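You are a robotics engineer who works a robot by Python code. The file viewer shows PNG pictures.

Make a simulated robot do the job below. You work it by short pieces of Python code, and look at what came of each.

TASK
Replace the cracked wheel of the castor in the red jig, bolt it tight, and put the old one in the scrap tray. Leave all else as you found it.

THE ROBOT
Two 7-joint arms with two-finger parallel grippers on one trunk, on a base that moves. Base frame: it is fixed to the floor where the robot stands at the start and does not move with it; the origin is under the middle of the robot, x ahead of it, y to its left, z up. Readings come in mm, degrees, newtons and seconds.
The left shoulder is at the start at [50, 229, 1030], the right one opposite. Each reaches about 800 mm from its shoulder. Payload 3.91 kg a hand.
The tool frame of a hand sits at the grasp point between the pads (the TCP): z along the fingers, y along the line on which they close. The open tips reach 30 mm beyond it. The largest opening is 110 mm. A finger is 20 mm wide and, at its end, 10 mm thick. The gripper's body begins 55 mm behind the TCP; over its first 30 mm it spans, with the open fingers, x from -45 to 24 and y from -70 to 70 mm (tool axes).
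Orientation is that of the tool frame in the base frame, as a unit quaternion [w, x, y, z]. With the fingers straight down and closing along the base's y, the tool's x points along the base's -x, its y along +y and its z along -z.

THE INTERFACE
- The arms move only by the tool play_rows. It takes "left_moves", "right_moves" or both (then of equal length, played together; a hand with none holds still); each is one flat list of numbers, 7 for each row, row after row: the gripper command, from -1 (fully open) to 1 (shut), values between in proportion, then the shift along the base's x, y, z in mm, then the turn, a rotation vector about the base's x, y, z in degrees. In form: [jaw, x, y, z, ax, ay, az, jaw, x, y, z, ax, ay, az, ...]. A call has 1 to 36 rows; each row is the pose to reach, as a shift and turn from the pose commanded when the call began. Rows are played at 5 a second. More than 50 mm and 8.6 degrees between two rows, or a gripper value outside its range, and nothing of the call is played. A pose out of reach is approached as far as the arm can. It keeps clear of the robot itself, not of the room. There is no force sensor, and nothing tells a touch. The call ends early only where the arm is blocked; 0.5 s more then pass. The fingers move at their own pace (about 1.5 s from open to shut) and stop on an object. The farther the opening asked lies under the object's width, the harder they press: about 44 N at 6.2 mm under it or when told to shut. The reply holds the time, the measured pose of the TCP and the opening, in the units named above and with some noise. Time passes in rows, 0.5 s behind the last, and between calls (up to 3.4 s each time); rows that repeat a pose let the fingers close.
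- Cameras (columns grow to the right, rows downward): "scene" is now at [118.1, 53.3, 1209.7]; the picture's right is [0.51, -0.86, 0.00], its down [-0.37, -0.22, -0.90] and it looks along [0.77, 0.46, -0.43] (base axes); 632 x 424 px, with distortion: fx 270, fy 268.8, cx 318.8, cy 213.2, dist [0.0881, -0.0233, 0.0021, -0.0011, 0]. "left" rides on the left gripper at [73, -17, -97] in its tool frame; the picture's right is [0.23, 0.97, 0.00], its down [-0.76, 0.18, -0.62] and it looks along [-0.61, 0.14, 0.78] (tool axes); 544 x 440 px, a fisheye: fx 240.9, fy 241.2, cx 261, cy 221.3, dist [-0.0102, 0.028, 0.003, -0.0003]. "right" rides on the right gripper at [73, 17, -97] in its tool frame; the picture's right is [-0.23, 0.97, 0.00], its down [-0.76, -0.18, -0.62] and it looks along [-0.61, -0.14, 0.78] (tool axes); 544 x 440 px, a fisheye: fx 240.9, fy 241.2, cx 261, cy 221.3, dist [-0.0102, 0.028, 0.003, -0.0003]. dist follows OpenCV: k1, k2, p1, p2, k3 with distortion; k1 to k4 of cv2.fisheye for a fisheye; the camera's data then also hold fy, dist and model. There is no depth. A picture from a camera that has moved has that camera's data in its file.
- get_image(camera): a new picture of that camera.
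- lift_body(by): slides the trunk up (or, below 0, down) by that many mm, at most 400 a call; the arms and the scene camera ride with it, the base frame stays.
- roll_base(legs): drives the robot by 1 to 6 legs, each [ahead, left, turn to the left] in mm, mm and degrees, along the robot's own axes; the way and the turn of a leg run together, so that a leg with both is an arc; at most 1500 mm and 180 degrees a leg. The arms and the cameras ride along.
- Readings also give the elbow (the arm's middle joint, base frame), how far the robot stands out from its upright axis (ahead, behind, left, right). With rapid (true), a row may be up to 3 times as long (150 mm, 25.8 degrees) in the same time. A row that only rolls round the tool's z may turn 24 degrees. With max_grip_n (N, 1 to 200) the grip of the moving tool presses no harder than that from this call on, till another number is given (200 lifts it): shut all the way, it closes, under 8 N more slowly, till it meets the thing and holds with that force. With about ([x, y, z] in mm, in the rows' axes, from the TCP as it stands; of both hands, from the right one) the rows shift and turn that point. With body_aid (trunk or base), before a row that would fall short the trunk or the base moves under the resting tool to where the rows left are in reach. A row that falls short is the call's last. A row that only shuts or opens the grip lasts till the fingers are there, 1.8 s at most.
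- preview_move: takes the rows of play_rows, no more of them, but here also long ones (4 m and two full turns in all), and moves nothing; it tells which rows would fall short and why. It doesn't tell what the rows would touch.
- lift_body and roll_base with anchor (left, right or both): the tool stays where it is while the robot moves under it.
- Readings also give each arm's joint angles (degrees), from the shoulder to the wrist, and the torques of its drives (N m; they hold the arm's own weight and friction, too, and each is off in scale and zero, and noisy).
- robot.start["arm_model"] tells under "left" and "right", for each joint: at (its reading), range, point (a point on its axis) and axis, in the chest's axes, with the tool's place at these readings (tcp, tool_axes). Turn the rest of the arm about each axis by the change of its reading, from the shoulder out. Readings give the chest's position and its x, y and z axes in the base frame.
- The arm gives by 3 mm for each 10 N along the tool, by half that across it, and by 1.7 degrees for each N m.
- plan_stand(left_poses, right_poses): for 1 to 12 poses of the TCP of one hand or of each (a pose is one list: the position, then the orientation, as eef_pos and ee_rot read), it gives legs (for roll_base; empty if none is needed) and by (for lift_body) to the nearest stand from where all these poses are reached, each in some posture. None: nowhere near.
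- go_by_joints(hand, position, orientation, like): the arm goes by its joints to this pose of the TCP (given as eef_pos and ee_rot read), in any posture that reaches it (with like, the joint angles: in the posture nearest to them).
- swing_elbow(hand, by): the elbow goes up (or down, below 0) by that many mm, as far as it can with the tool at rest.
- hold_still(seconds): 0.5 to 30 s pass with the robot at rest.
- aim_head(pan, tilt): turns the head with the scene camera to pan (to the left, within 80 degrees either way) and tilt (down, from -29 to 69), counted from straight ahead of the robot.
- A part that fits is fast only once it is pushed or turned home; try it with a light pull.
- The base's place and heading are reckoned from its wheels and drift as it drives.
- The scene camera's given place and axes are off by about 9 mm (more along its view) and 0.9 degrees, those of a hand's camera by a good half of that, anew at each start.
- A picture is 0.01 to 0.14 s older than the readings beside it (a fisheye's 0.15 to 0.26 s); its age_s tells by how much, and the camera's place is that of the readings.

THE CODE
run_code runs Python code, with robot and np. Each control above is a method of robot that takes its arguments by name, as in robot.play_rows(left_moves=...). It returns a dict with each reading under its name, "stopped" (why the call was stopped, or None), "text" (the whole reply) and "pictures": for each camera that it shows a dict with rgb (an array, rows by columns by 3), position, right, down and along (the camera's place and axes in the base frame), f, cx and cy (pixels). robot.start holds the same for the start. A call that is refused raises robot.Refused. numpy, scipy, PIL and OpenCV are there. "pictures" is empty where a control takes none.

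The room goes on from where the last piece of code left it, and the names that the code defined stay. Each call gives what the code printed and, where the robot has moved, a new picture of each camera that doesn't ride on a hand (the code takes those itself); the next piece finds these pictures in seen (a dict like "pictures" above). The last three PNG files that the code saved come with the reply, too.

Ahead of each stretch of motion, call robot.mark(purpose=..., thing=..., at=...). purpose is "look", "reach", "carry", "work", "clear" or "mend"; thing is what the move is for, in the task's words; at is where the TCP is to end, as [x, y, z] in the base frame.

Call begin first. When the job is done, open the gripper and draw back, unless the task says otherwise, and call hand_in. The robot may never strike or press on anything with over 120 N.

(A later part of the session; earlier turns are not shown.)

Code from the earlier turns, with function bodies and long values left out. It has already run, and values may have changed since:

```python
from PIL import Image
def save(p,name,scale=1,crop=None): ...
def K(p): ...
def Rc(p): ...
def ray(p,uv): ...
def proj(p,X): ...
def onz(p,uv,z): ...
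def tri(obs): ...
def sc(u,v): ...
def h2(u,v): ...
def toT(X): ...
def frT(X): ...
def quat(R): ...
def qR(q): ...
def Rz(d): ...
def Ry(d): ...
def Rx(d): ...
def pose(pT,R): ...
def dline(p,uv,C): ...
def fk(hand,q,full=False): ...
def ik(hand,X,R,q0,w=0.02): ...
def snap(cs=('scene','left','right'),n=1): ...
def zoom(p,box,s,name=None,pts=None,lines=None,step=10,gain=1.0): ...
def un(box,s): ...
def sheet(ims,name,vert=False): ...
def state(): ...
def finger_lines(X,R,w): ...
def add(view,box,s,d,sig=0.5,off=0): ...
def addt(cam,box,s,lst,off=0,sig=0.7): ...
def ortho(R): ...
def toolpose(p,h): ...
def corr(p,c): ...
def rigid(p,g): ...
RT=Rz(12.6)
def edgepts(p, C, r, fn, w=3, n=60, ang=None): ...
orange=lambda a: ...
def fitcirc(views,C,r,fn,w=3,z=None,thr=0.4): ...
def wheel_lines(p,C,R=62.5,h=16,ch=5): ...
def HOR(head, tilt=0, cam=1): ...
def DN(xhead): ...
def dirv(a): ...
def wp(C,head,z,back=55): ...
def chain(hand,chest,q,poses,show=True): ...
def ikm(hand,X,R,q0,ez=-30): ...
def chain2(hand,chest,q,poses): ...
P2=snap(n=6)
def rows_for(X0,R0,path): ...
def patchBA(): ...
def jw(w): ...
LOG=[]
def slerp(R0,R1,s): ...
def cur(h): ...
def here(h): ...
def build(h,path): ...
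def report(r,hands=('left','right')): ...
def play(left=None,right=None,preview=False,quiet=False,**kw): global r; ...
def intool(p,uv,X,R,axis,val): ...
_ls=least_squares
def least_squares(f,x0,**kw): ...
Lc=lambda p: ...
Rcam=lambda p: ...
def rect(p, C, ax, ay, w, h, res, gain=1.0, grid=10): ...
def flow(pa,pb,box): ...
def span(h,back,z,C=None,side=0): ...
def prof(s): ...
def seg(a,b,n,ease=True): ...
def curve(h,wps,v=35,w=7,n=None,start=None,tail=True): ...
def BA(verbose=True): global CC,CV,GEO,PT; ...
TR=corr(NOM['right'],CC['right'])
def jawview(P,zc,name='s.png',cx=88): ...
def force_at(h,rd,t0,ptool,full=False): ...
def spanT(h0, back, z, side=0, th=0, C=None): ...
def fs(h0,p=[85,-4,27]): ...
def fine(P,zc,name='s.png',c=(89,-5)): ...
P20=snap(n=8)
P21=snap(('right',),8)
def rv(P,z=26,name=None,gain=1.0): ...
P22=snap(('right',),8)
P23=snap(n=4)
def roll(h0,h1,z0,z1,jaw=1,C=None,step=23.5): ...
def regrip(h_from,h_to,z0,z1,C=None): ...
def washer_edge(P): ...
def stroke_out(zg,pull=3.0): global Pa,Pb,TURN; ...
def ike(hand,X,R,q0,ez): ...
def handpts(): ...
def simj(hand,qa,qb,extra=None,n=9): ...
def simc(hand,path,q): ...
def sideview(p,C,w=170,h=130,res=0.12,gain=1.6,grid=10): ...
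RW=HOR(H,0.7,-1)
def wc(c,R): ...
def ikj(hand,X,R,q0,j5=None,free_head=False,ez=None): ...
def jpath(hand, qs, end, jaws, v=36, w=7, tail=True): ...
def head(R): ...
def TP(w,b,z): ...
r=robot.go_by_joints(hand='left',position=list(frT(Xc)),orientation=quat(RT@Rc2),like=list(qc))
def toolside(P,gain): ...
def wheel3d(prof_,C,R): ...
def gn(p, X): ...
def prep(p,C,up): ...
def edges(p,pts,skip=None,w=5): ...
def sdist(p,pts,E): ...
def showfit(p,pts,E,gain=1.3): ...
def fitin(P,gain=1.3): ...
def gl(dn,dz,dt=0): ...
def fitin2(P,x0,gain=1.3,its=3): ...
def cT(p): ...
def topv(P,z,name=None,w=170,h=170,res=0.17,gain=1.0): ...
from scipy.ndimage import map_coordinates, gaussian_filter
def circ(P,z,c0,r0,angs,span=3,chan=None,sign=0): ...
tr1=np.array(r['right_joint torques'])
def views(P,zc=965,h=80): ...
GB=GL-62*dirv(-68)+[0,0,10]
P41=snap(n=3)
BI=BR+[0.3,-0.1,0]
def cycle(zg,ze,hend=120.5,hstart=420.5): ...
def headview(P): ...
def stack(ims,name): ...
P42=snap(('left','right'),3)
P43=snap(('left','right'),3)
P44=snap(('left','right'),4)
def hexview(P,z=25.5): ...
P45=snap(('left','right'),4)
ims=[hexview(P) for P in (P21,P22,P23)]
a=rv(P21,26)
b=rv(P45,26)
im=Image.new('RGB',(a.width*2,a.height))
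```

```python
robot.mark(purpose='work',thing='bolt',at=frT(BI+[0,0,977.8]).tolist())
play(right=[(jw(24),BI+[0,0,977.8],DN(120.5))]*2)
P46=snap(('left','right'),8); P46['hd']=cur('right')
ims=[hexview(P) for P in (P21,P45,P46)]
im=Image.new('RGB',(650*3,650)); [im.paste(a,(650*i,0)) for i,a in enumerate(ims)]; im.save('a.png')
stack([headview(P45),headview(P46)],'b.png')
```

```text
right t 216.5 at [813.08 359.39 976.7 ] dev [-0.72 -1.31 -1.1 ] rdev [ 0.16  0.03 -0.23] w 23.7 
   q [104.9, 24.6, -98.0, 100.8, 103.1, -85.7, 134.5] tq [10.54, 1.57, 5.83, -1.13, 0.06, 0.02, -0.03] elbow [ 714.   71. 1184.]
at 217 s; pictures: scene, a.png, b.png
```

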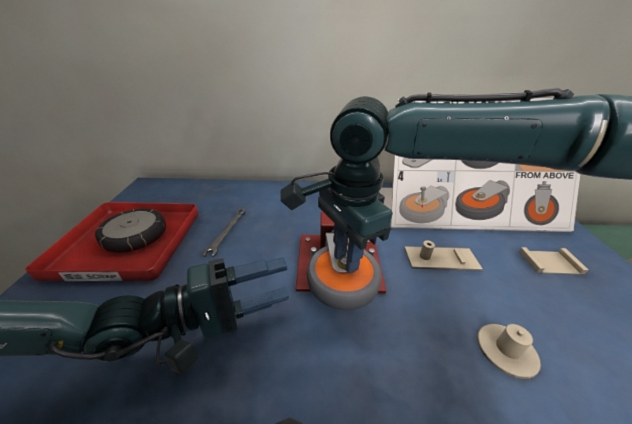

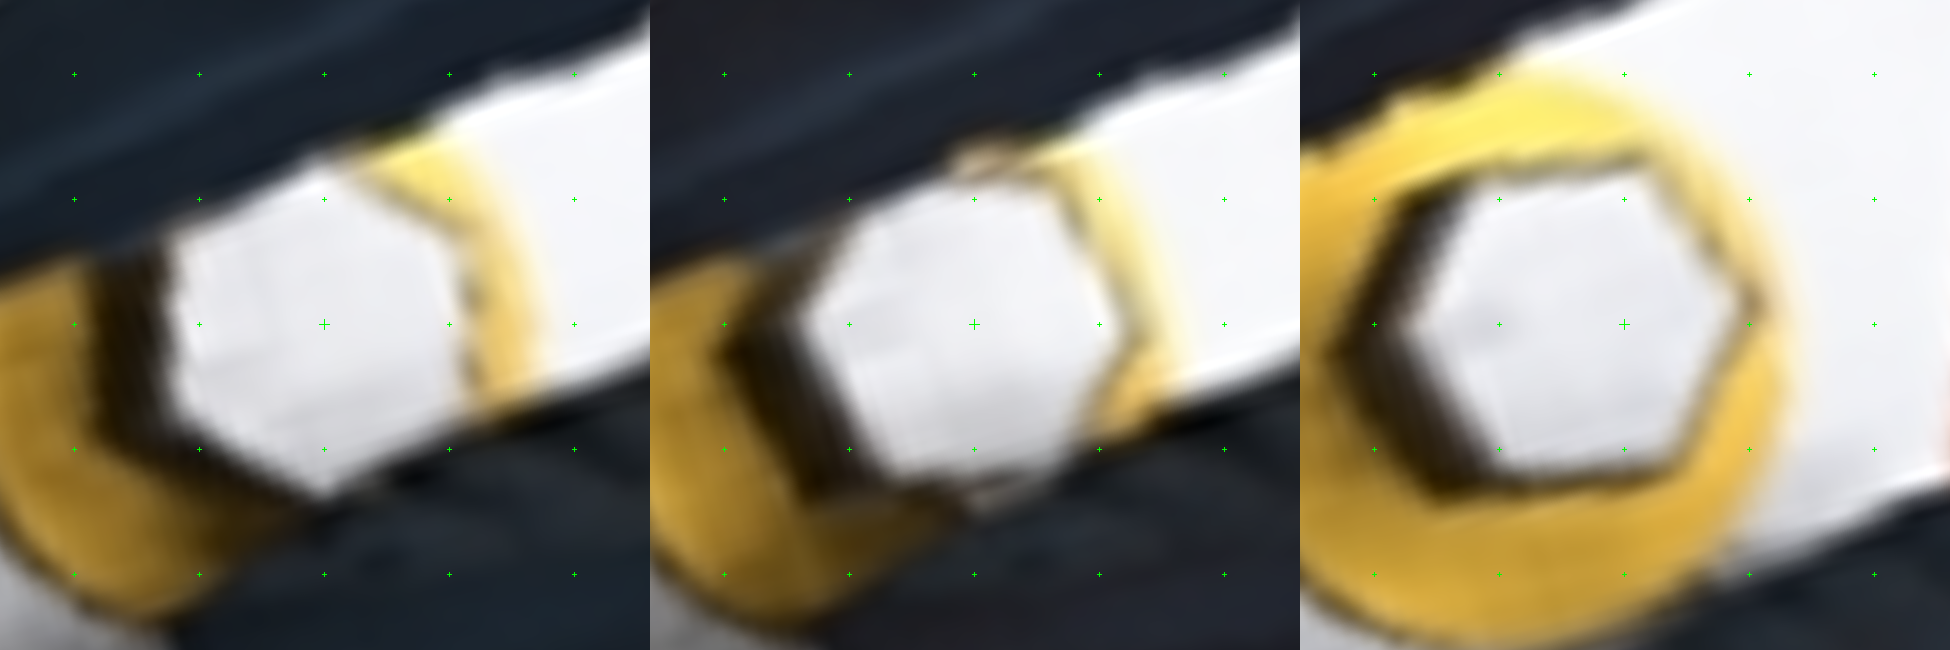

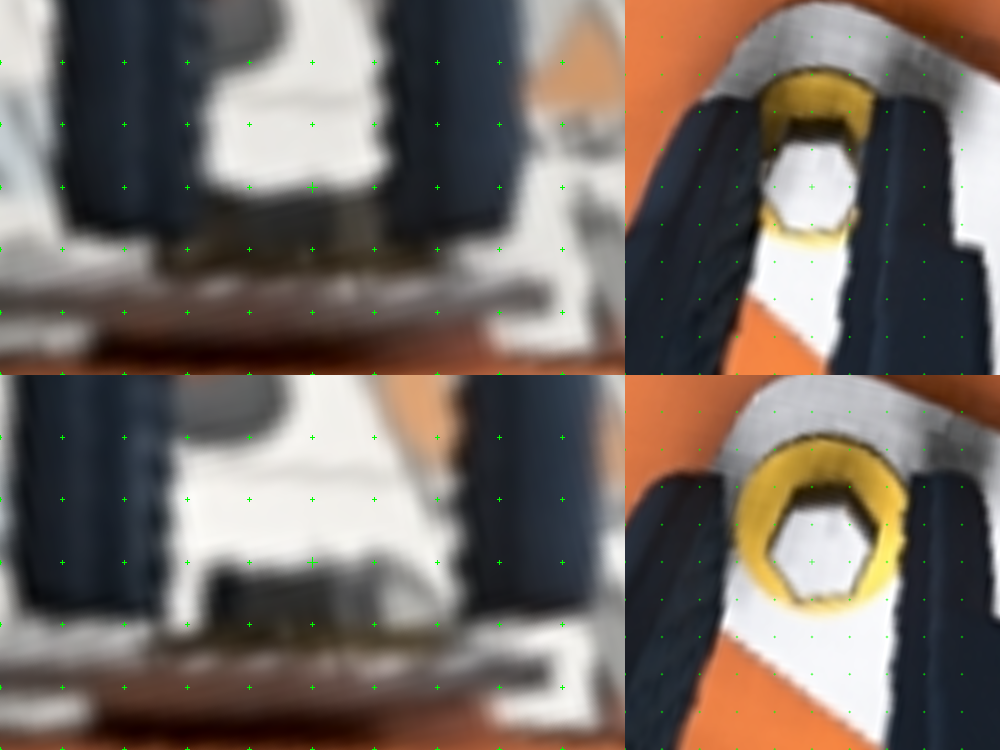

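```python
LC=cT(Lc(P46['left'])); C=np.array([813.,361.5,953]); d=C-LC['position']; d[2]=0; d/=np.linalg.norm(d); ex=np.array([d[1],-d[0],0])
def prof_(P,xs,zs):
    g=np.asarray(P['left']['rgb'],float).mean(2)
    X=C+xs[None,:,None]*ex+(zs[:,None,None]-953)*np.array([0,0,1.]); uv=proj(LC,X.reshape(-1,3))
    return map_coordinates(g,[uv[:,1],uv[:,0]],order=3).reshape(len(zs),len(xs))
def shift(P,Q,xs,zs):
    a=prof_(Q,xs,zs)
    def f(s):
        b=prof_(P,xs+s[0],zs+s[1]); A=np.c_[b.ravel(),np.ones(b.size)]; return A@np.linalg.lstsq(A,a.ravel(),rcond=None)[0]-a.ravel()
    return _ls(f,[0.01,0.01],diff_step=None,x_scale=1).x
zs=np.arange(962,944,-.05)
for n_,P in (('P41',P41),('P42',P42),('P45',P45),('P46',P46)):
    s=shift(P,P46,np.arange(-30,30,.5),np.arange(928,944.5,.4))
    v=prof_(P,np.arange(-4,1.1,.5)+s[0],zs+s[1]).mean(1); k=np.argmin(np.gradient(gaussian_filter(v,4))[:-60]); hi=v[max(k-40,0):k-25].mean(); lo=v[k+30:k+45].mean()
    k2=np.argmax(v[k-30:]<(hi+lo)/2)+k-30
    print(n_,np.round(s,2),round(zs[k],2),round(zs[k2],2),round(hi),round(lo))
sideview(dict(LC,rgb=P46['left']['rgb']),np.array([813.,361.5,925]),w=150,h=100,res=0.11,gain=1.5).save('a.png')
```

```text
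P41 [ 0. -0.] 958.05 957.9 225 55
P42 [0.1 0.2] 952.5 952.45 229 37
P45 [0.1 0.3] 952.85 952.8 228 43
P46 [-0.  0.] 952.6 952.55 234 48
at 217 s; pictures: a.png
```

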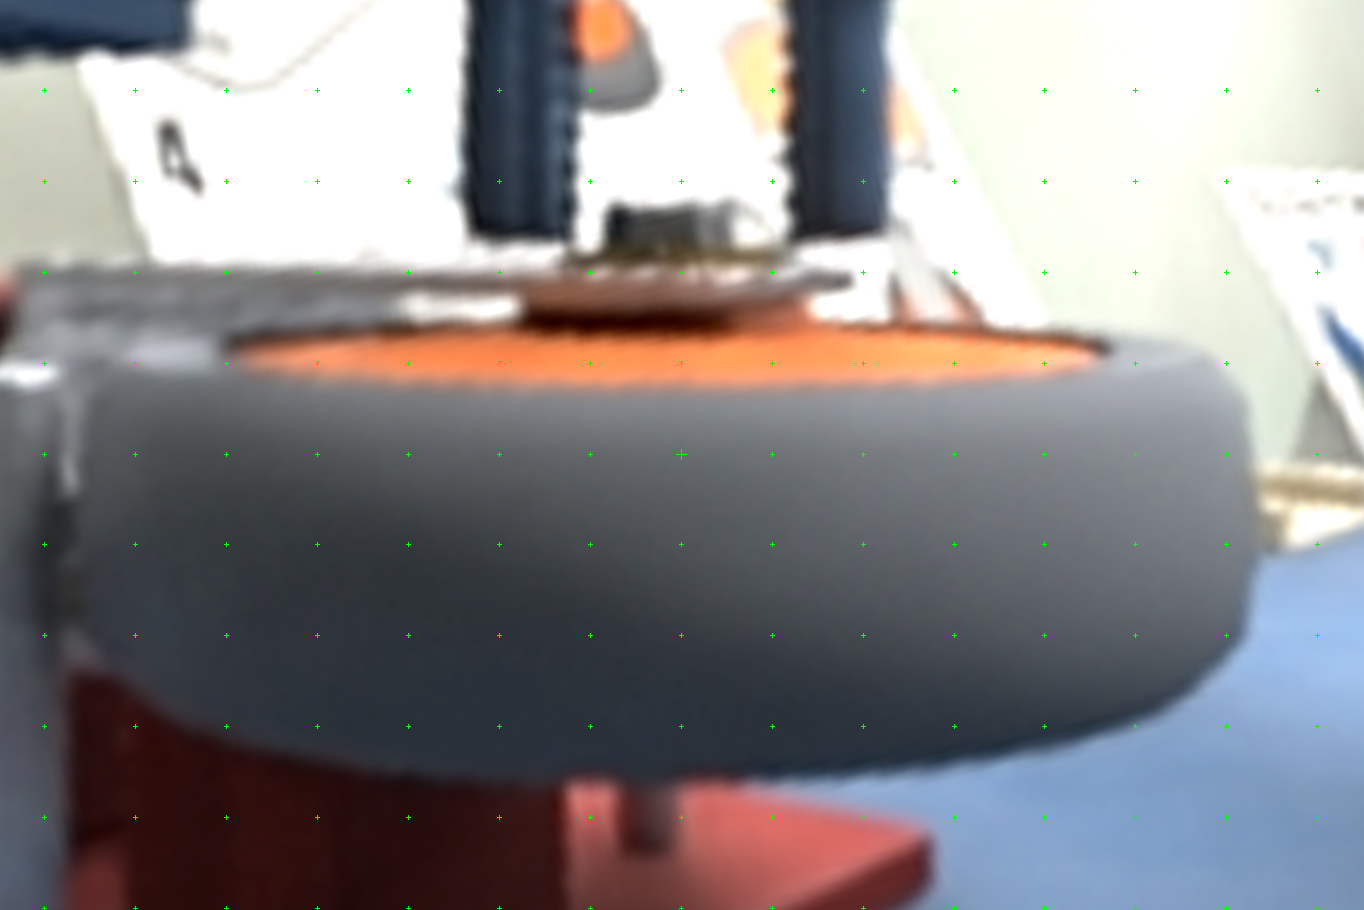

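```python
BI=np.array([813.6,361.0,0])
robot.mark(purpose='work',thing='bolt',at=frT(BI+[0,0,976.8]).tolist())
p=roll(120.5,240.5,977.8,976.9,jw(22),BI); p+=[(1,p[-1][1],p[-1][2])]+roll(240.5,120.5,976.8,976.7,1,BI)
play(right=p)
print(r['right_joint torques'],force_at('right',r,tr1,[0,0,30])[0])
P47=snap(('left','right'),4); P47['hd']=cur('right')
ims=[hexview(P) for P in (P45,P46,P47)]
im=Image.new('RGB',(650*3,650)); [im.paste(a,(650*i,0)) for i,a in enumerate(ims)]; im.save('a.png')
stack([headview(P45),headview(P47)],'b.png')
```

```text
right t 220.9 at [813.73 362.32 978.2 ] dev [0.13 1.32 1.5 ] rdev [-0.18 -0.44  0.13] w 13.1 
   q [106.0, 24.1, -98.4, 100.7, 103.6, -85.6, 134.4] tq [10.1, 2.12, 4.94, -0.86, 0.68, -0.46, 0.24] elbow [ 717.   77. 1183.]
[10.1, 2.12, 4.94, -0.86, 0.68, -0.46, 0.24] [-3.1 -1.5  0.3]
at 221 s; pictures: scene, a.png, b.png
```

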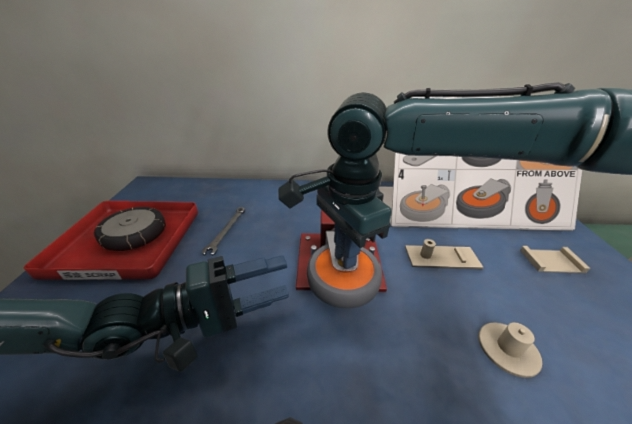

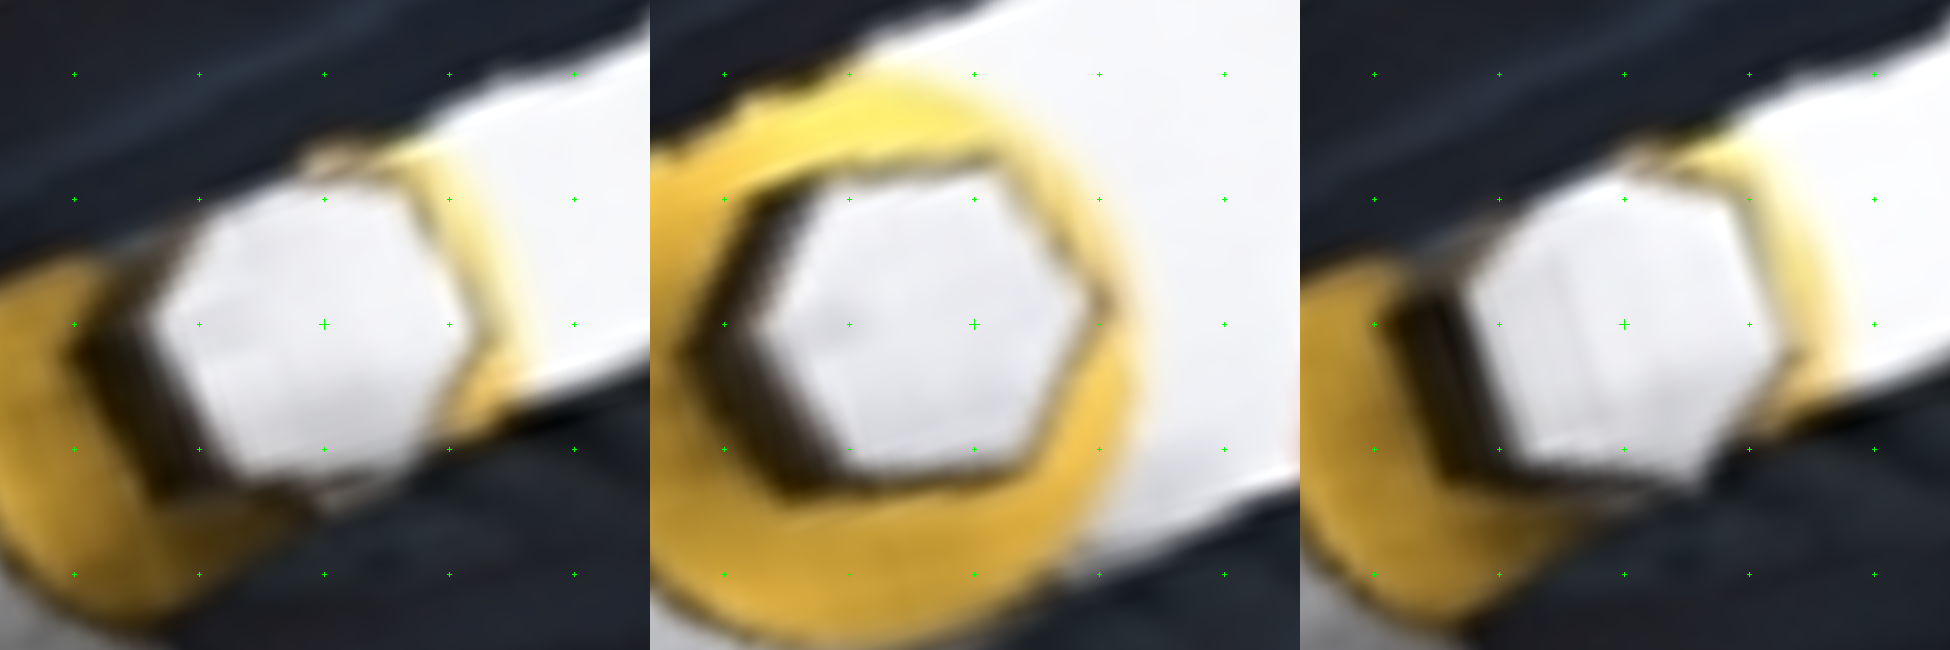

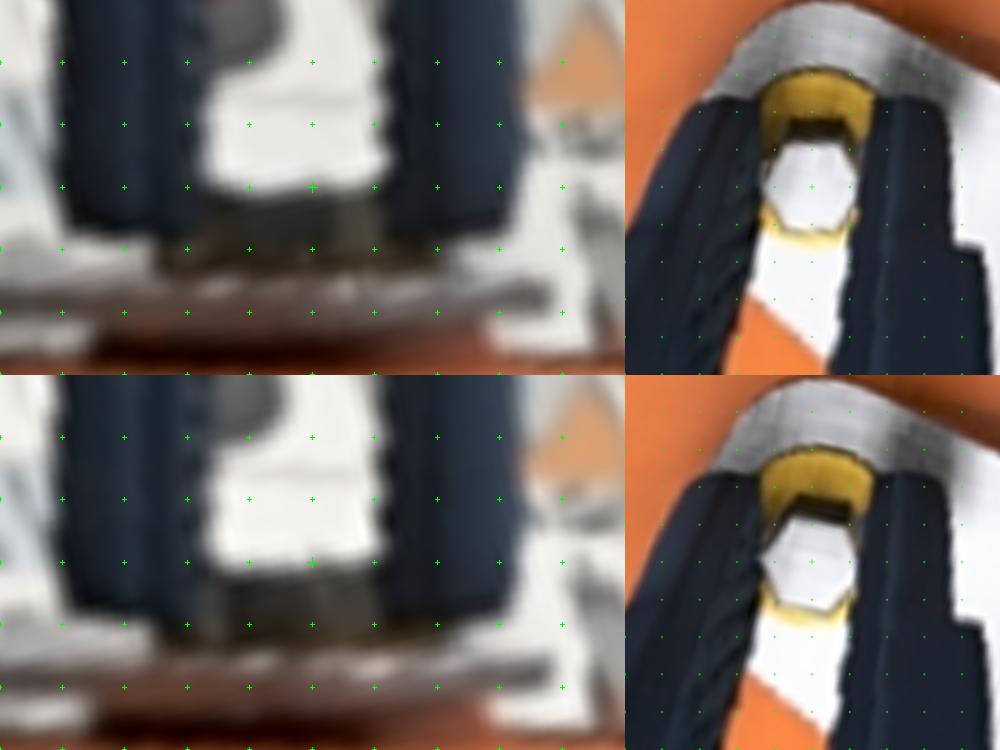

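```python
def headtop(P):
    s=shift(P,P46,np.arange(-30,30,.5),np.arange(928,944.5,.4))
    v=prof_(P,np.arange(-4,1.1,.5)+s[0],zs+s[1]).mean(1); k=np.argmin(np.gradient(gaussian_filter(v,4))[:-60]); hi=v[max(k-40,0):k-25].mean(); lo=v[k+30:k+45].mean()
    return round(zs[np.argmax(v[k-30:]<(hi+lo)/2)+k-30],2)
print('P47',headtop(P47))
robot.mark(purpose='work',thing='bolt',at=frT(BI+[0,0,980.2]).tolist())
play(right=[(1,BI+[0,0,978.6],DN(120.5)),(1,BI+[0,0,980.2],DN(120.5))])
print(force_at('right',r,tr1,[0,0,30])[0])
P48=snap(('left','right'),4); P48['hd']=cur('right'); print('P48',headtop(P48))
robot.mark(purpose='clear',thing='bolt',at=frT(BI+[0,0,980.2]).tolist())
play(right=[(jw(26),BI+[0,0,980.2],DN(120.5))])
P49=snap(('left','right'),4); P49['hd']=cur('right'); print('P49',headtop(P49))
ims=[hexview(P47),hexview(P48,26),hexview(P49,28)]
im=Image.new('RGB',(650*3,650)); [im.paste(a,(650*i,0)) for i,a in enumerate(ims)]; im.save('a.png')
stack([headview(P48),headview(P49)],'b.png')
```

```text
P47 952.7
right t 221.4 at [813.85 362.39 978.3 ] dev [ 0.25  1.39 -1.9 ] rdev [-0.2  -0.28  0.02] w 12.8 
   q [106.0, 24.0, -98.4, 100.7, 103.7, -85.7, 134.5] tq [12.2, 2.57, 6.79, -1.12, 0.65, -0.64, 0.19] elbow [ 717.   77. 1183.]
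[-3.3 -2.2  6.5]
P48 952.6
right t 222.0 at [812.59 358.57 979.8 ] dev [-1.01 -2.43 -0.4 ] rdev [-0.16 -0.03 -0.13] w 25.5 
   q [106.2, 24.2, -98.2, 100.8, 104.0, -86.0, 134.6] tq [10.59, 1.72, 5.65, -1.13, 0.18, -0.03, -0.06] elbow [ 713.   78. 1186.]
P49 952.45
at 222 s; pictures: scene, a.png, b.png
```

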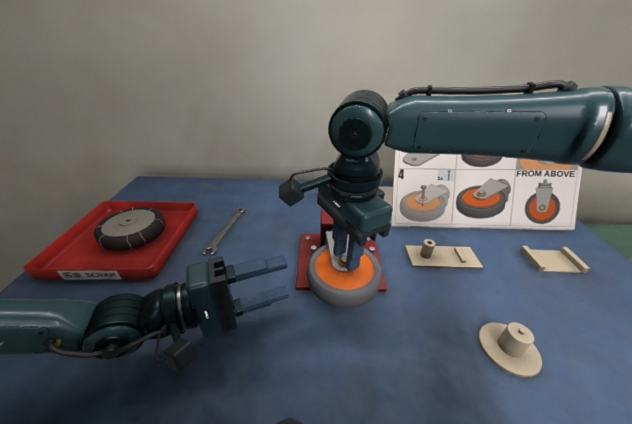

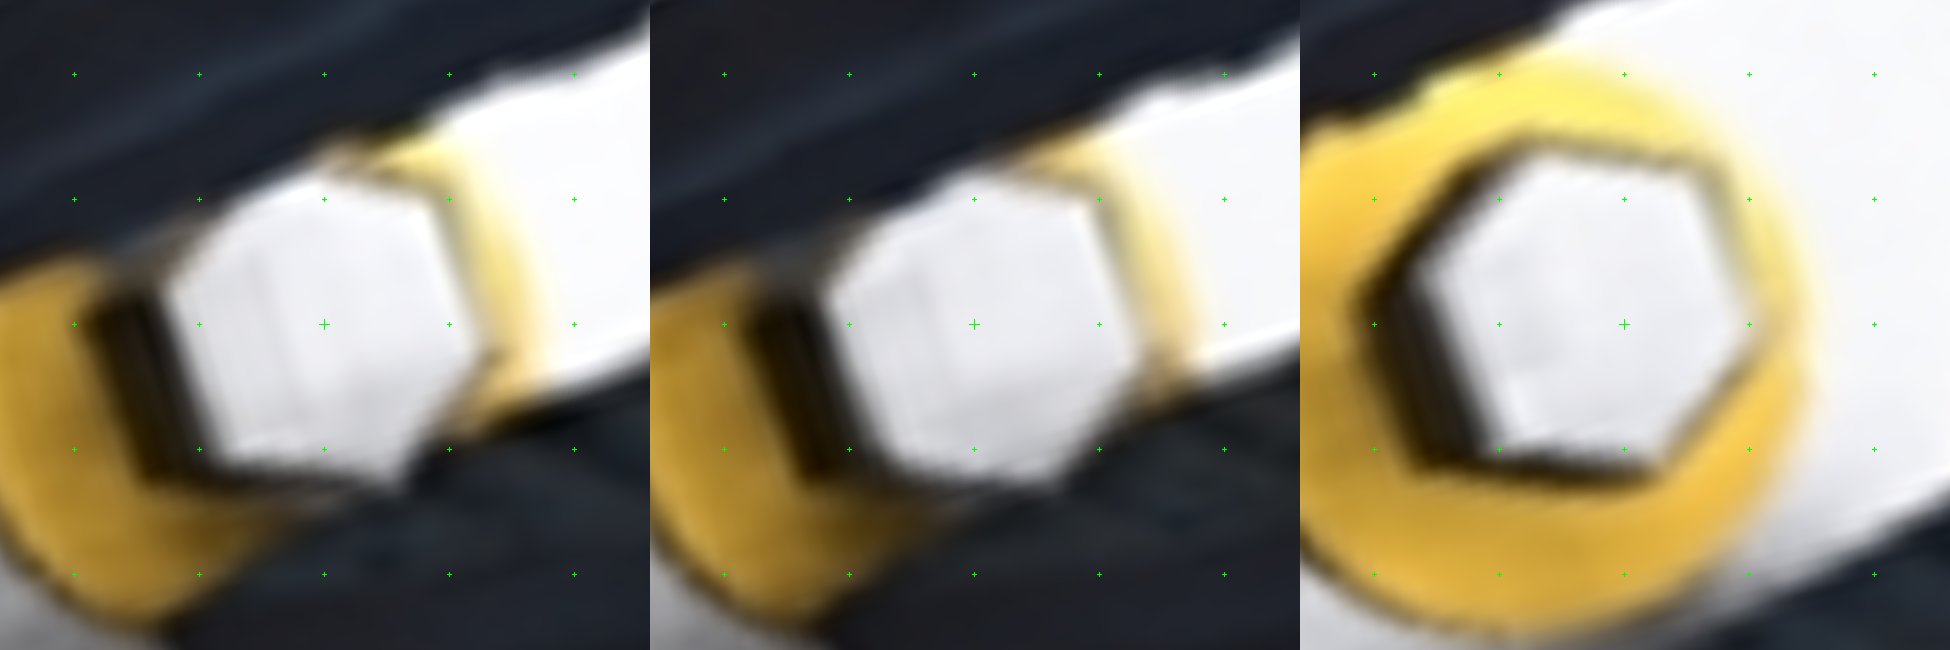

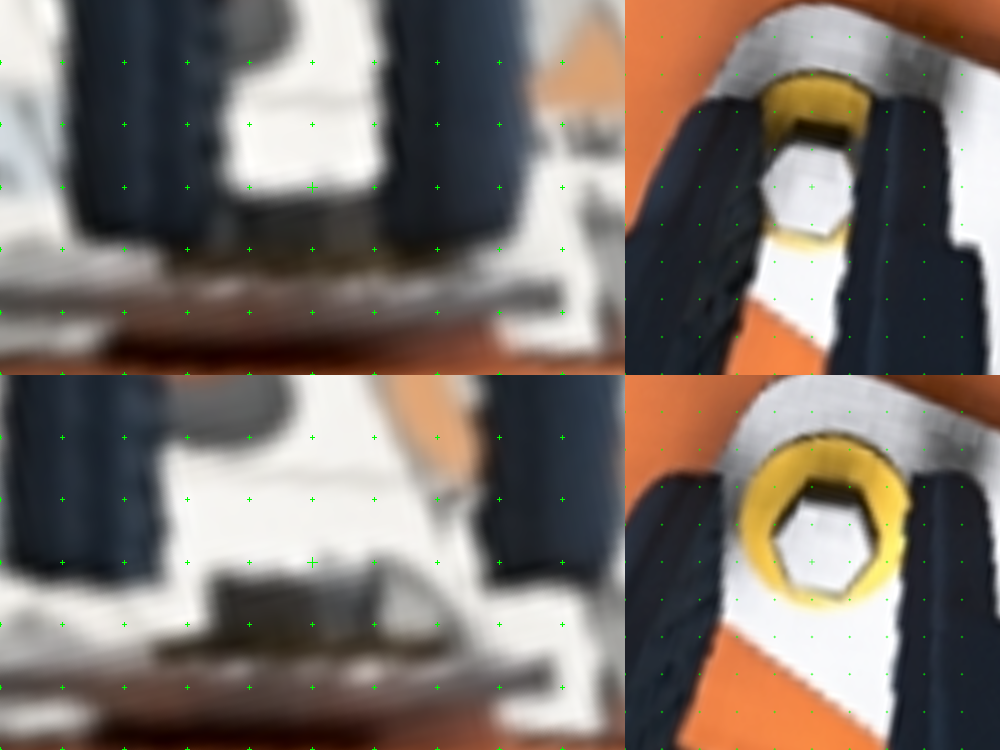

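```python
for i,(cm,rd) in enumerate(LOG[18:25]):
    X=toT(cm['right'][0]); R=RT.T@cm['right'][1]
    print(18+i,np.round(X,1),round(np.degrees(np.arctan2(R[1,0],R[0,0]))%360,1),rd['right_width'])
def tv(P,z,w=60,res=0.06):
    return rect(cT(Rcam(P['right'])),[813.5,361.5,z],[0,-1,0],[1,0,0],w,w,res,1.0,5)
a=tv(P20,952.3); b=tv(P49,952.3)
im=Image.new('RGB',(a.width*2,a.height)); im.paste(a,(0,0)); im.paste(b,(a.width,0)); im.save('a.png')
save(P20['right'],'b.png',2); save(P49['right'],'c.png',2)
```

```text
18 [ 790.  190. 1090.] 180.0 40.5
19 [ 790.  190. 1090.] 180.0 40.5
20 [ 790.  190. 1090.] 180.0 40.5
21 [813.8 361.7 992. ] 120.5 25.9
22 [813.5 360.8 975.5] 120.5 20.0
23 [813.5 360.8 977.4] 120.5 13.5
24 [813.5 360.8 977.6] 144.5 13.5
at 222 s; pictures: a.png, b.png, c.png
```

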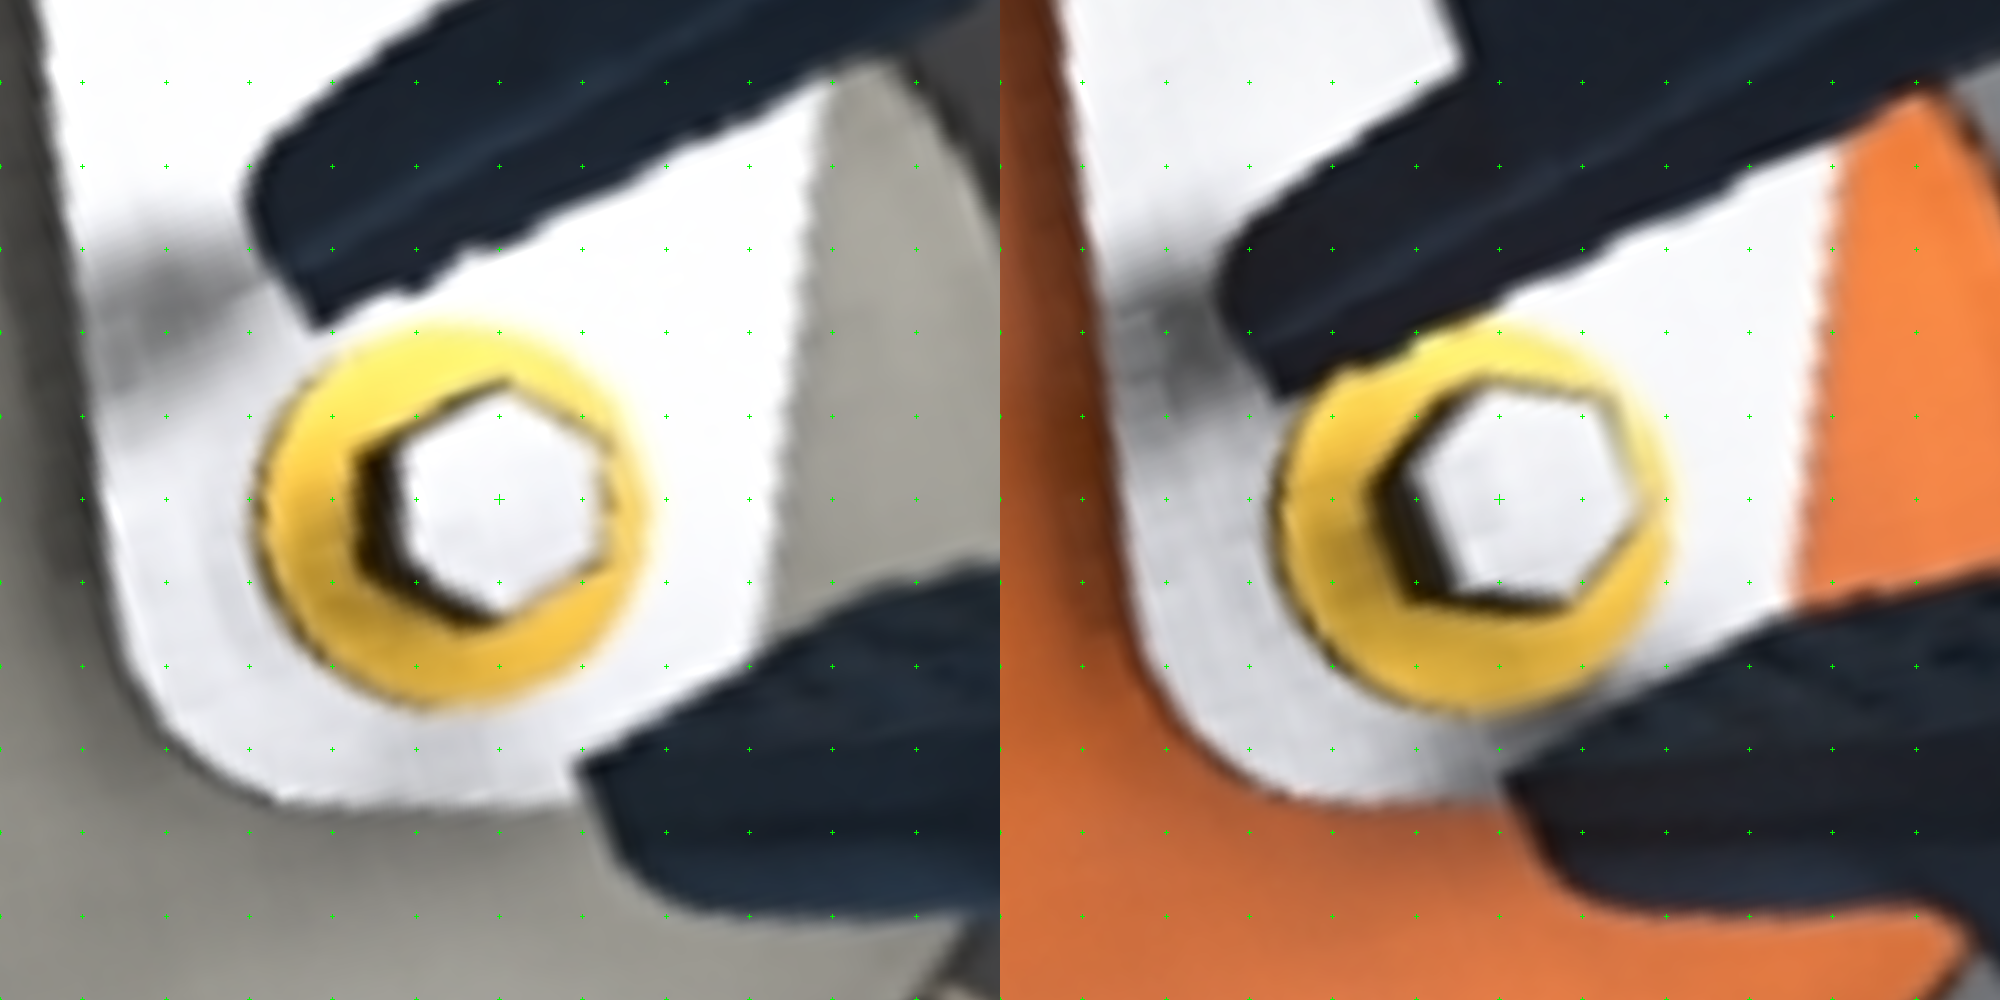

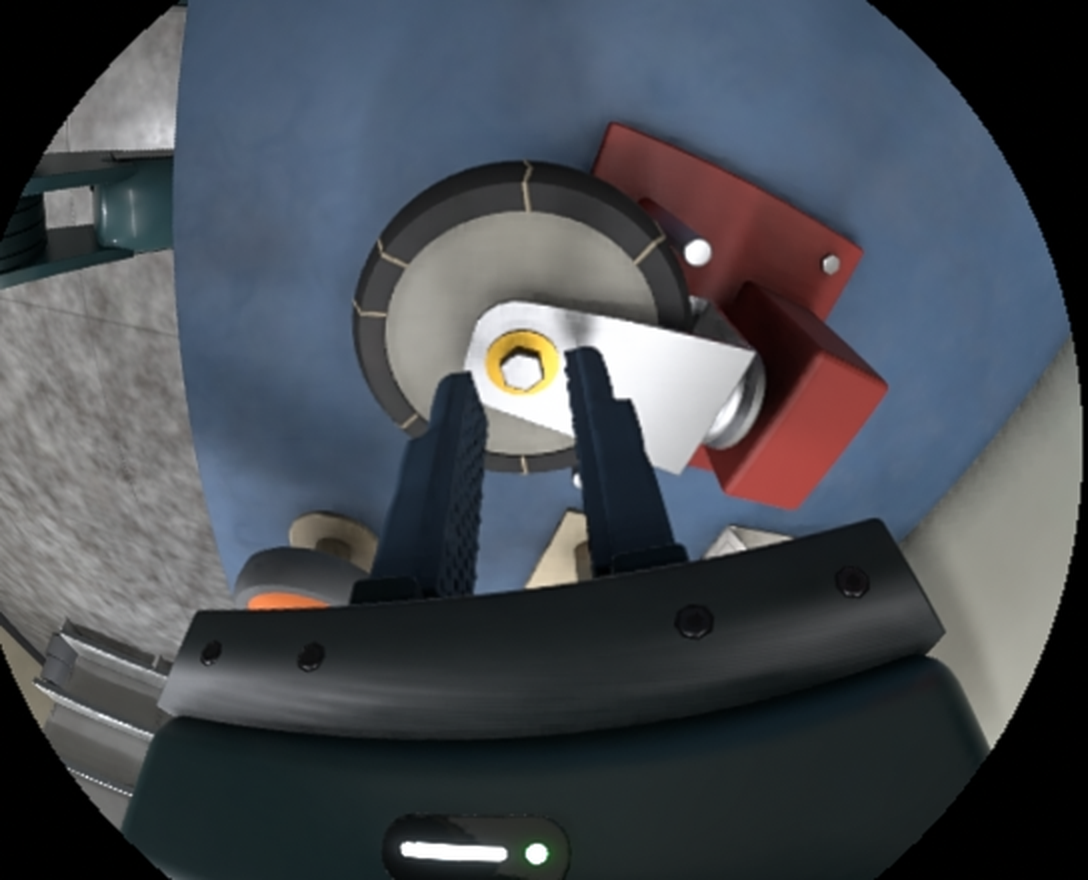

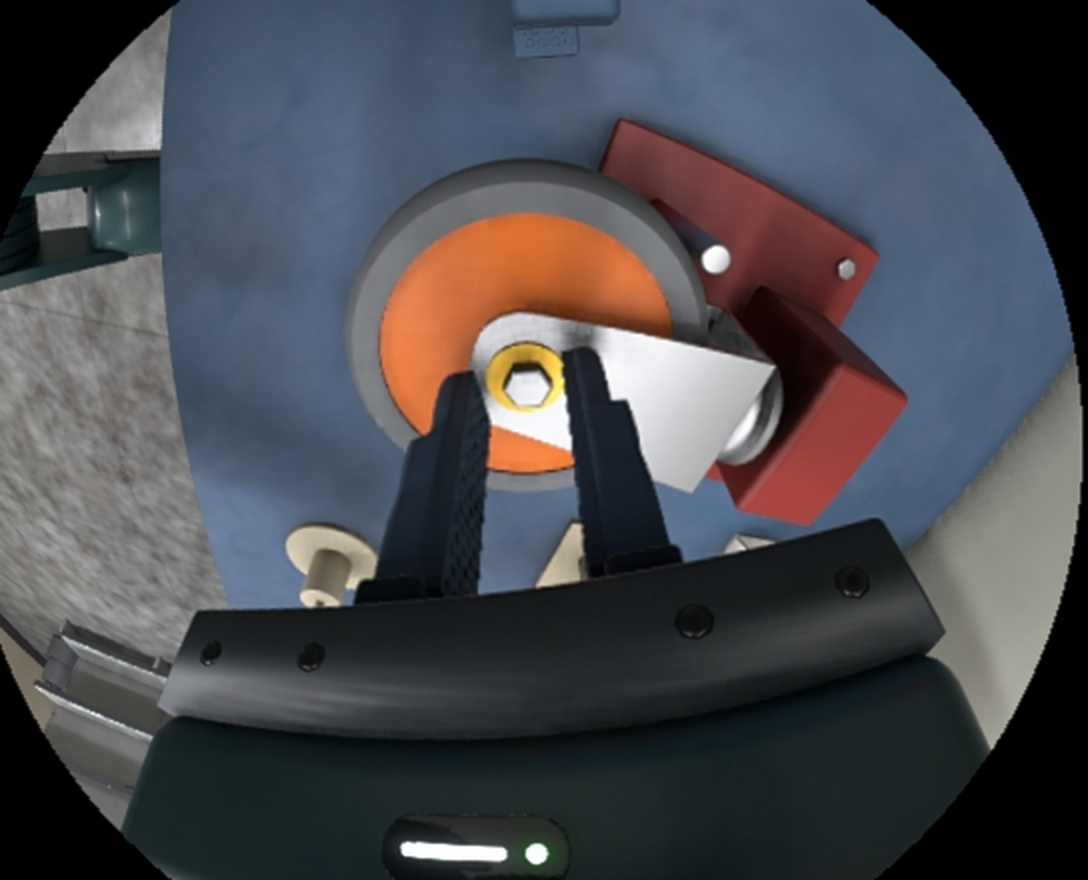

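```python
def edgepts(cam,g,A,B,z,n,span,sign):
    A=np.array(A,float);B=np.array(B,float); t=(B-A)/np.linalg.norm(B-A); nr=np.array([t[1],-t[0]]); out=[]
    for u in np.linspace(0,1,n):
        s=np.arange(-span,span,.04); X=np.c_[A+u*(B-A)+s[:,None]*nr,np.full(len(s),z)]; uv=proj(cam,X)
        v=map_coordinates(g,[uv[:,1],uv[:,0]],order=3); d=np.gradient(gaussian_filter(v,4))*sign
        out.append(X[np.argmax(d),:2])
    return np.array(out)
def meas(P,c0,a0):
    cam=cT(Rcam(P['right'])); g=np.asarray(P['right']['rgb'],float)[...,2]
    c0=np.array(c0,float)
    Lp=edgepts(cam,g,c0+[-5,19.5],c0+[6,20.6],944.5,15,2.5,1)
    Rp=edgepts(cam,g,c0+[-3,-20.3],c0+[8,-21.4],944.5,15,2.5,-1)
    tl=np.polyval(np.polyfit(Lp[:,0],Lp[:,1],1),c0[0]); tr_=np.polyval(np.polyfit(Rp[:,0],Rp[:,1],1),c0[0])
    x=np.r_[c0,a0,6.0]
    for it in range(3):
        pts=[];ks=[]
        for k in range(6):
            a=x[2]+60*k; Rv=x[3]/np.cos(np.pi/6); A=x[:2]+Rv*dirv(a)[:2]; B=x[:2]+Rv*dirv(a+60)[:2]
            e=edgepts(cam,g,A+.2*(B-A),A+.8*(B-A),952.3,8,1.0,-1); pts.append(e); ks+= [k]*8
        pts=np.vstack(pts); ks=np.array(ks)
        f=lambda x:((pts-x[:2])*np.c_[np.cos(np.radians(x[2]+60*ks+30)),np.sin(np.radians(x[2]+60*ks+30))]).sum(1)-x[3]
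        s=_ls(f,x,loss='soft_l1',f_scale=.15); x=s.x
    with np.printoptions(precision=2): print('fork w',round(tl-tr_,2),'mid',round((tl+tr_)/2,2),'hex',x,'off',round(x[1]-(tl+tr_)/2,2),'res',round(np.median(np.abs(s.fun)),2),'cam',cam['position'])
meas(P20,[813.5,361.3],0.5); meas(P49,[813.8,359.8],19); 
tv(P46,952.3).save('a.png'); meas(P46,[813.6,361.2],35)
```

```text
fork w 42.41 mid 360.97 hex [813.35 361.5    1.47   5.82] off 0.53 res 0.09 cam [ 790.54  435.22 1084.43]
fork w 43.08 mid 359.27 hex [813.87 360.04  20.88   5.85] off 0.76 res 0.06 cam [ 788.98  433.1  1073.02]
fork w 39.98 mid 362.19 hex [813.45 363.62  36.62   5.7 ] off 1.43 res 0.03 cam [ 790.84  434.25 1068.74]
at 222 s; pictures: a.png
```

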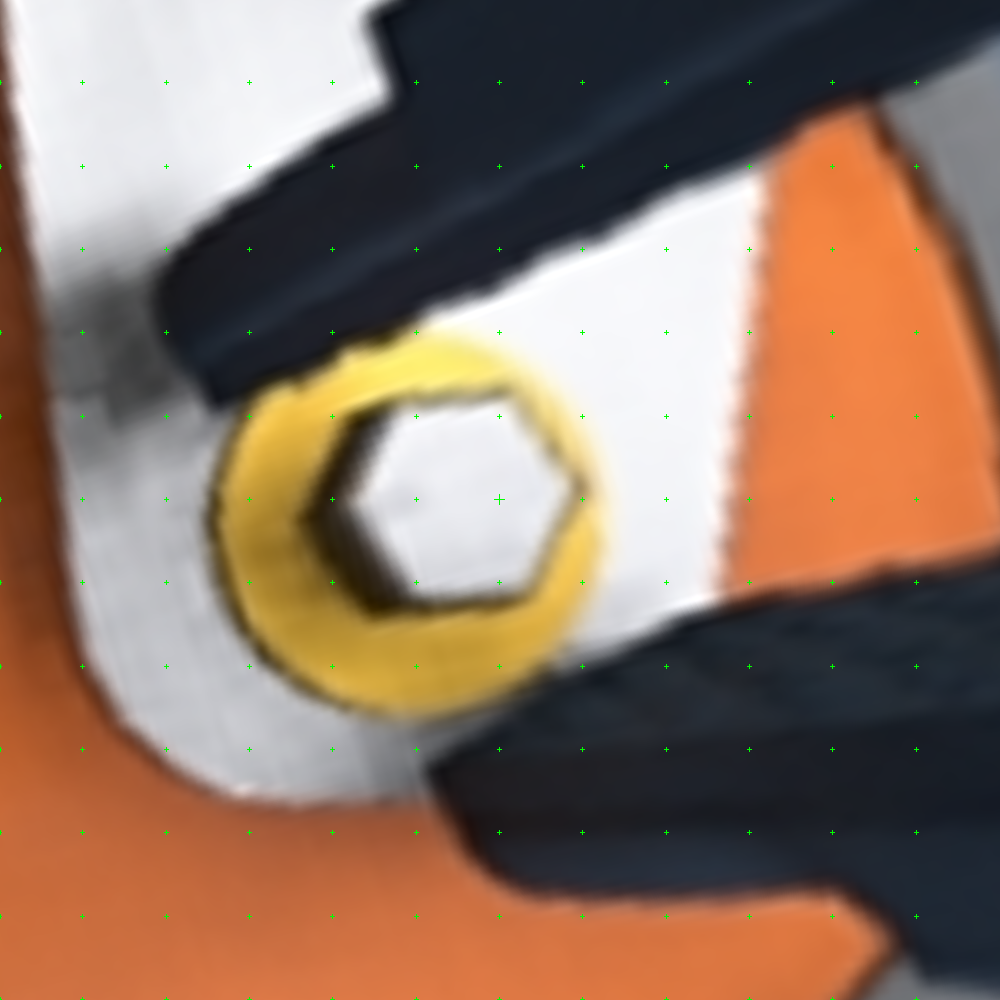

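```python
robot.mark(purpose='clear',thing='bolt',at=frT(np.array([780,280,1090.])).tolist())
pr=curve('right',[(jw(40),BI+[0,0,1020],DN(120.5)),(-1,[780,280,1090],DN(120.5))],v=22)
GB2=GB-25*dirv(-68)+[0,0,70]
pl=curve('left',[(-1,GB2,RW)],v=20,n=len(pr))
play(left=pl,right=pr)
P50=snap(n=4)
save(P50['scene'],'s.png',2); save(P50['right'],'r.png',2); save(P50['left'],'l.png',2)
```

```text
left t 224.6 at [ 770.59  505.78 1000.5 ] dev [-0.39 -0.27 -0.7 ] rdev [-0.02 -0.05  0.27] w 108.8 
   q [97.5, 68.5, -122.9, 131.6, -113.2, -20.4, -83.1] tq [7.69, -1.06, 5.59, 1.69, 0.01, -1.04, 0.02] elbow [ 567.  927. 1117.]
right t 224.6 at [ 778.47  279.72 1090.1 ] dev [-1.53 -0.28  0.1 ] rdev [-0.16 -0.03 -0.13] w 110.0 
   q [116.6, 38.5, -90.2, 107.0, 114.8, -99.5, 130.0] tq [8.71, 1.24, 5.22, -1.75, 0.05, 0.01, -0.03] elbow [ 660.    9. 1225.]
at 225 s; pictures: scene, s.png, r.png, l.png
```

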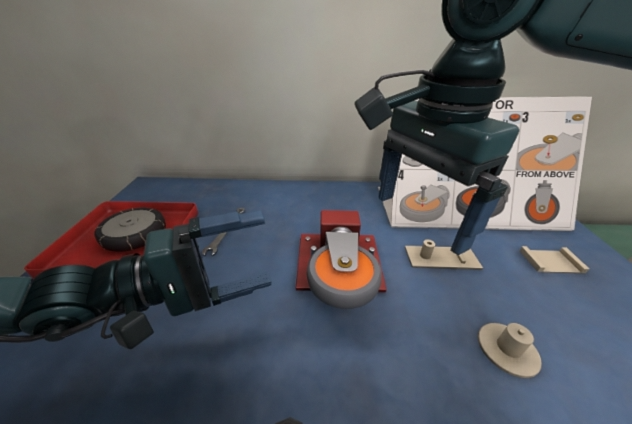

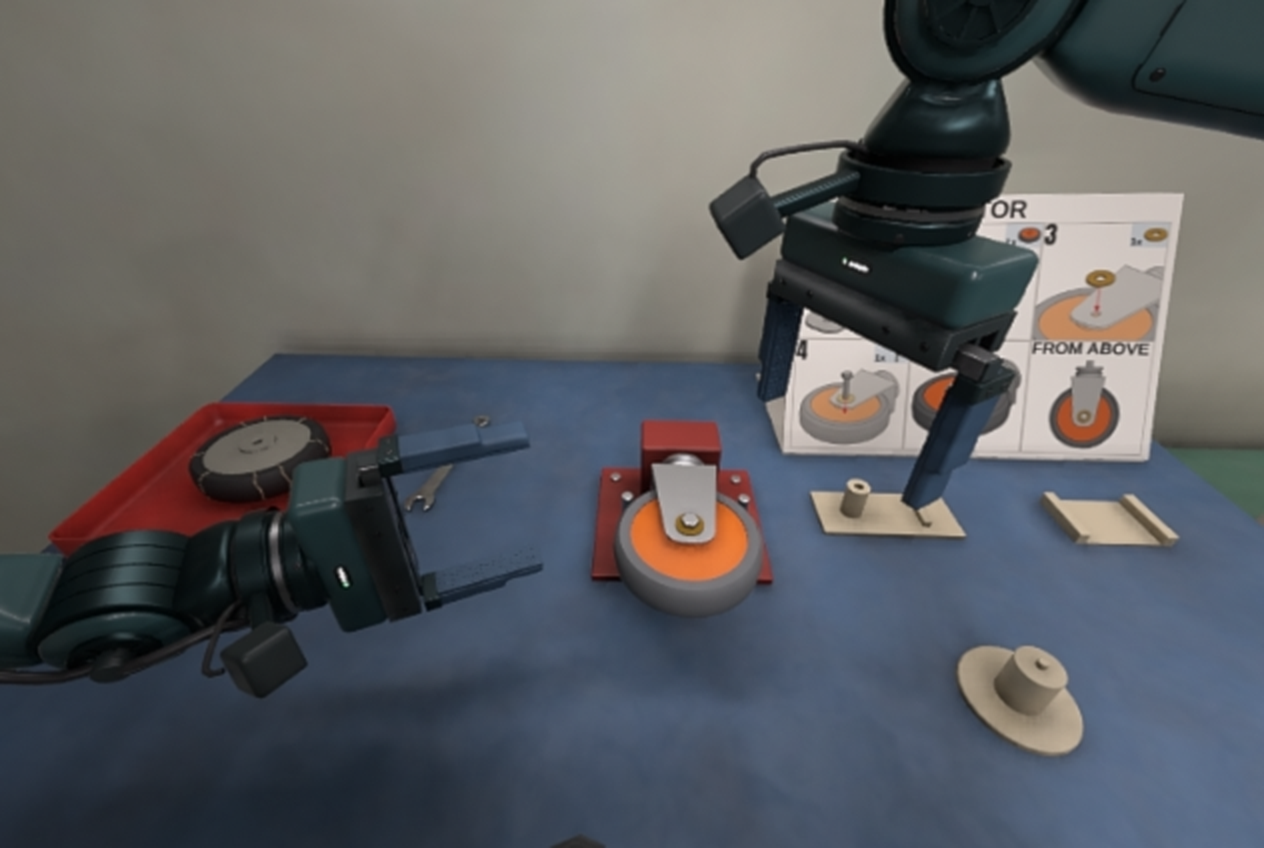

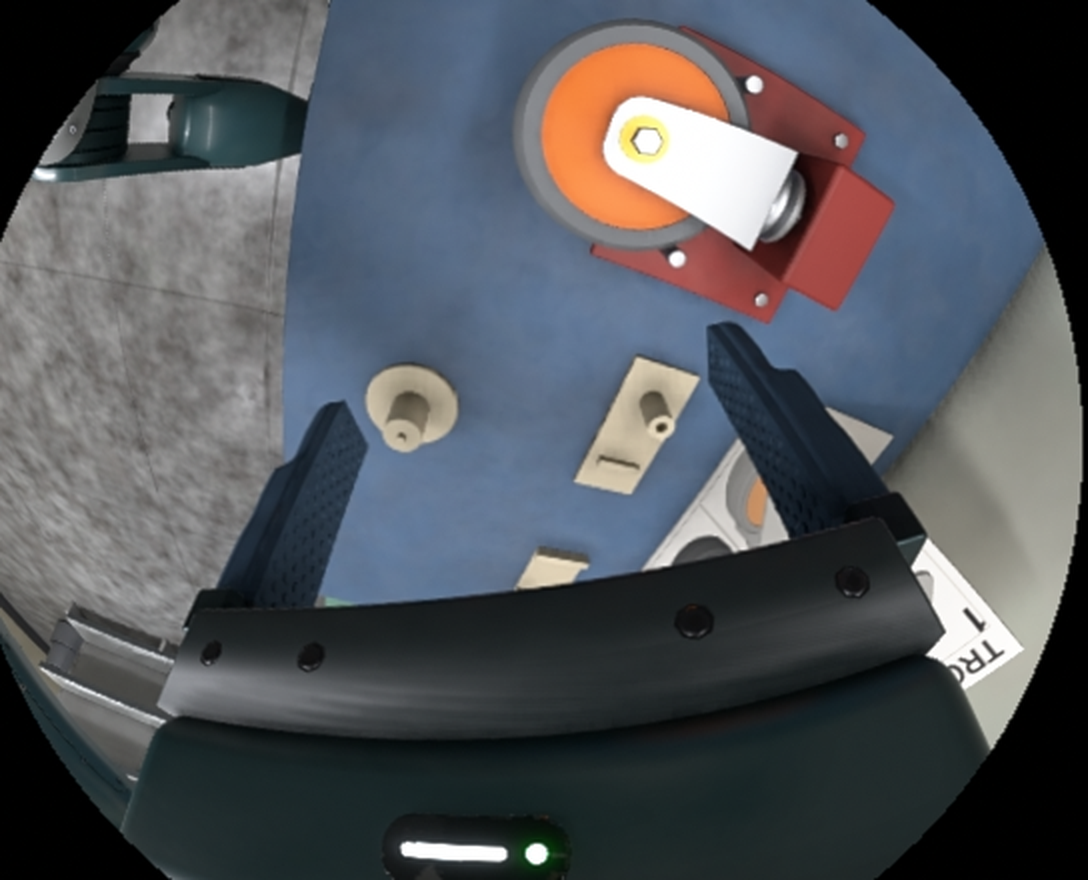

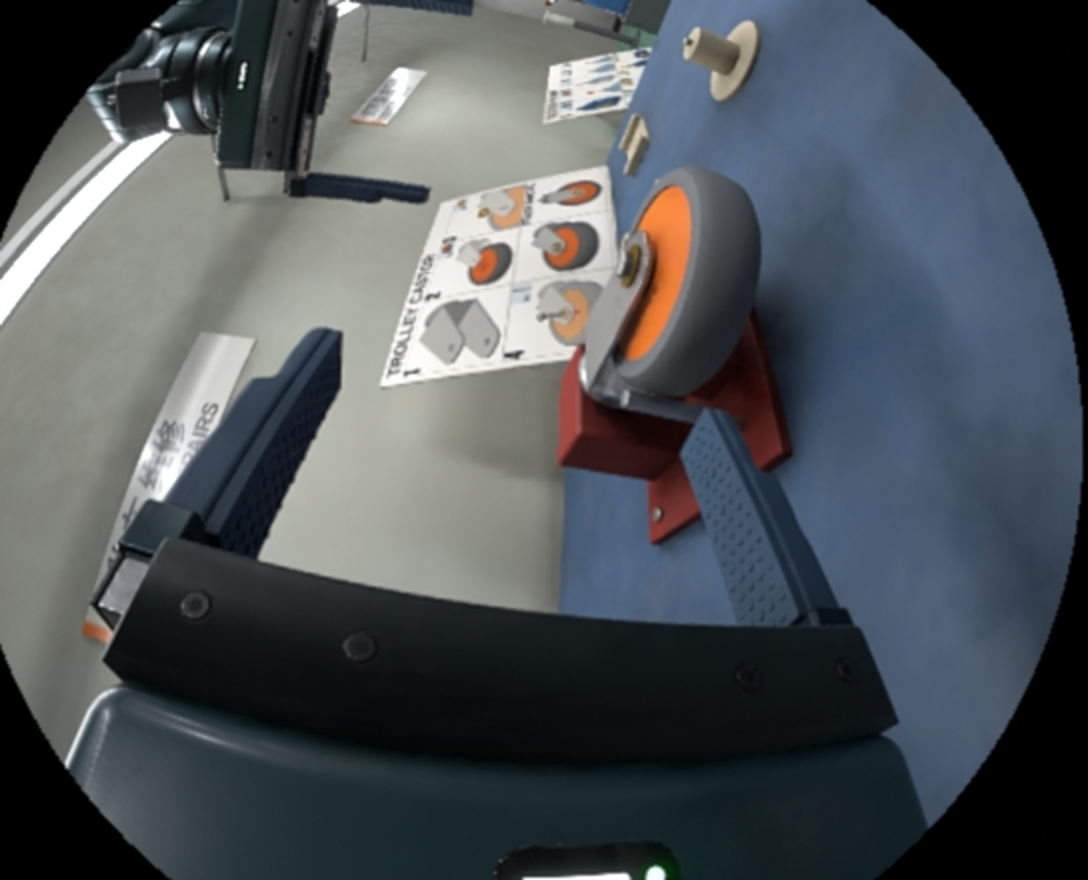

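```python
tv(P50,952.3).save('a.png')
save(P2['scene'],'b.png',2)
```

```text
at 225 s; pictures: a.png, b.png
```

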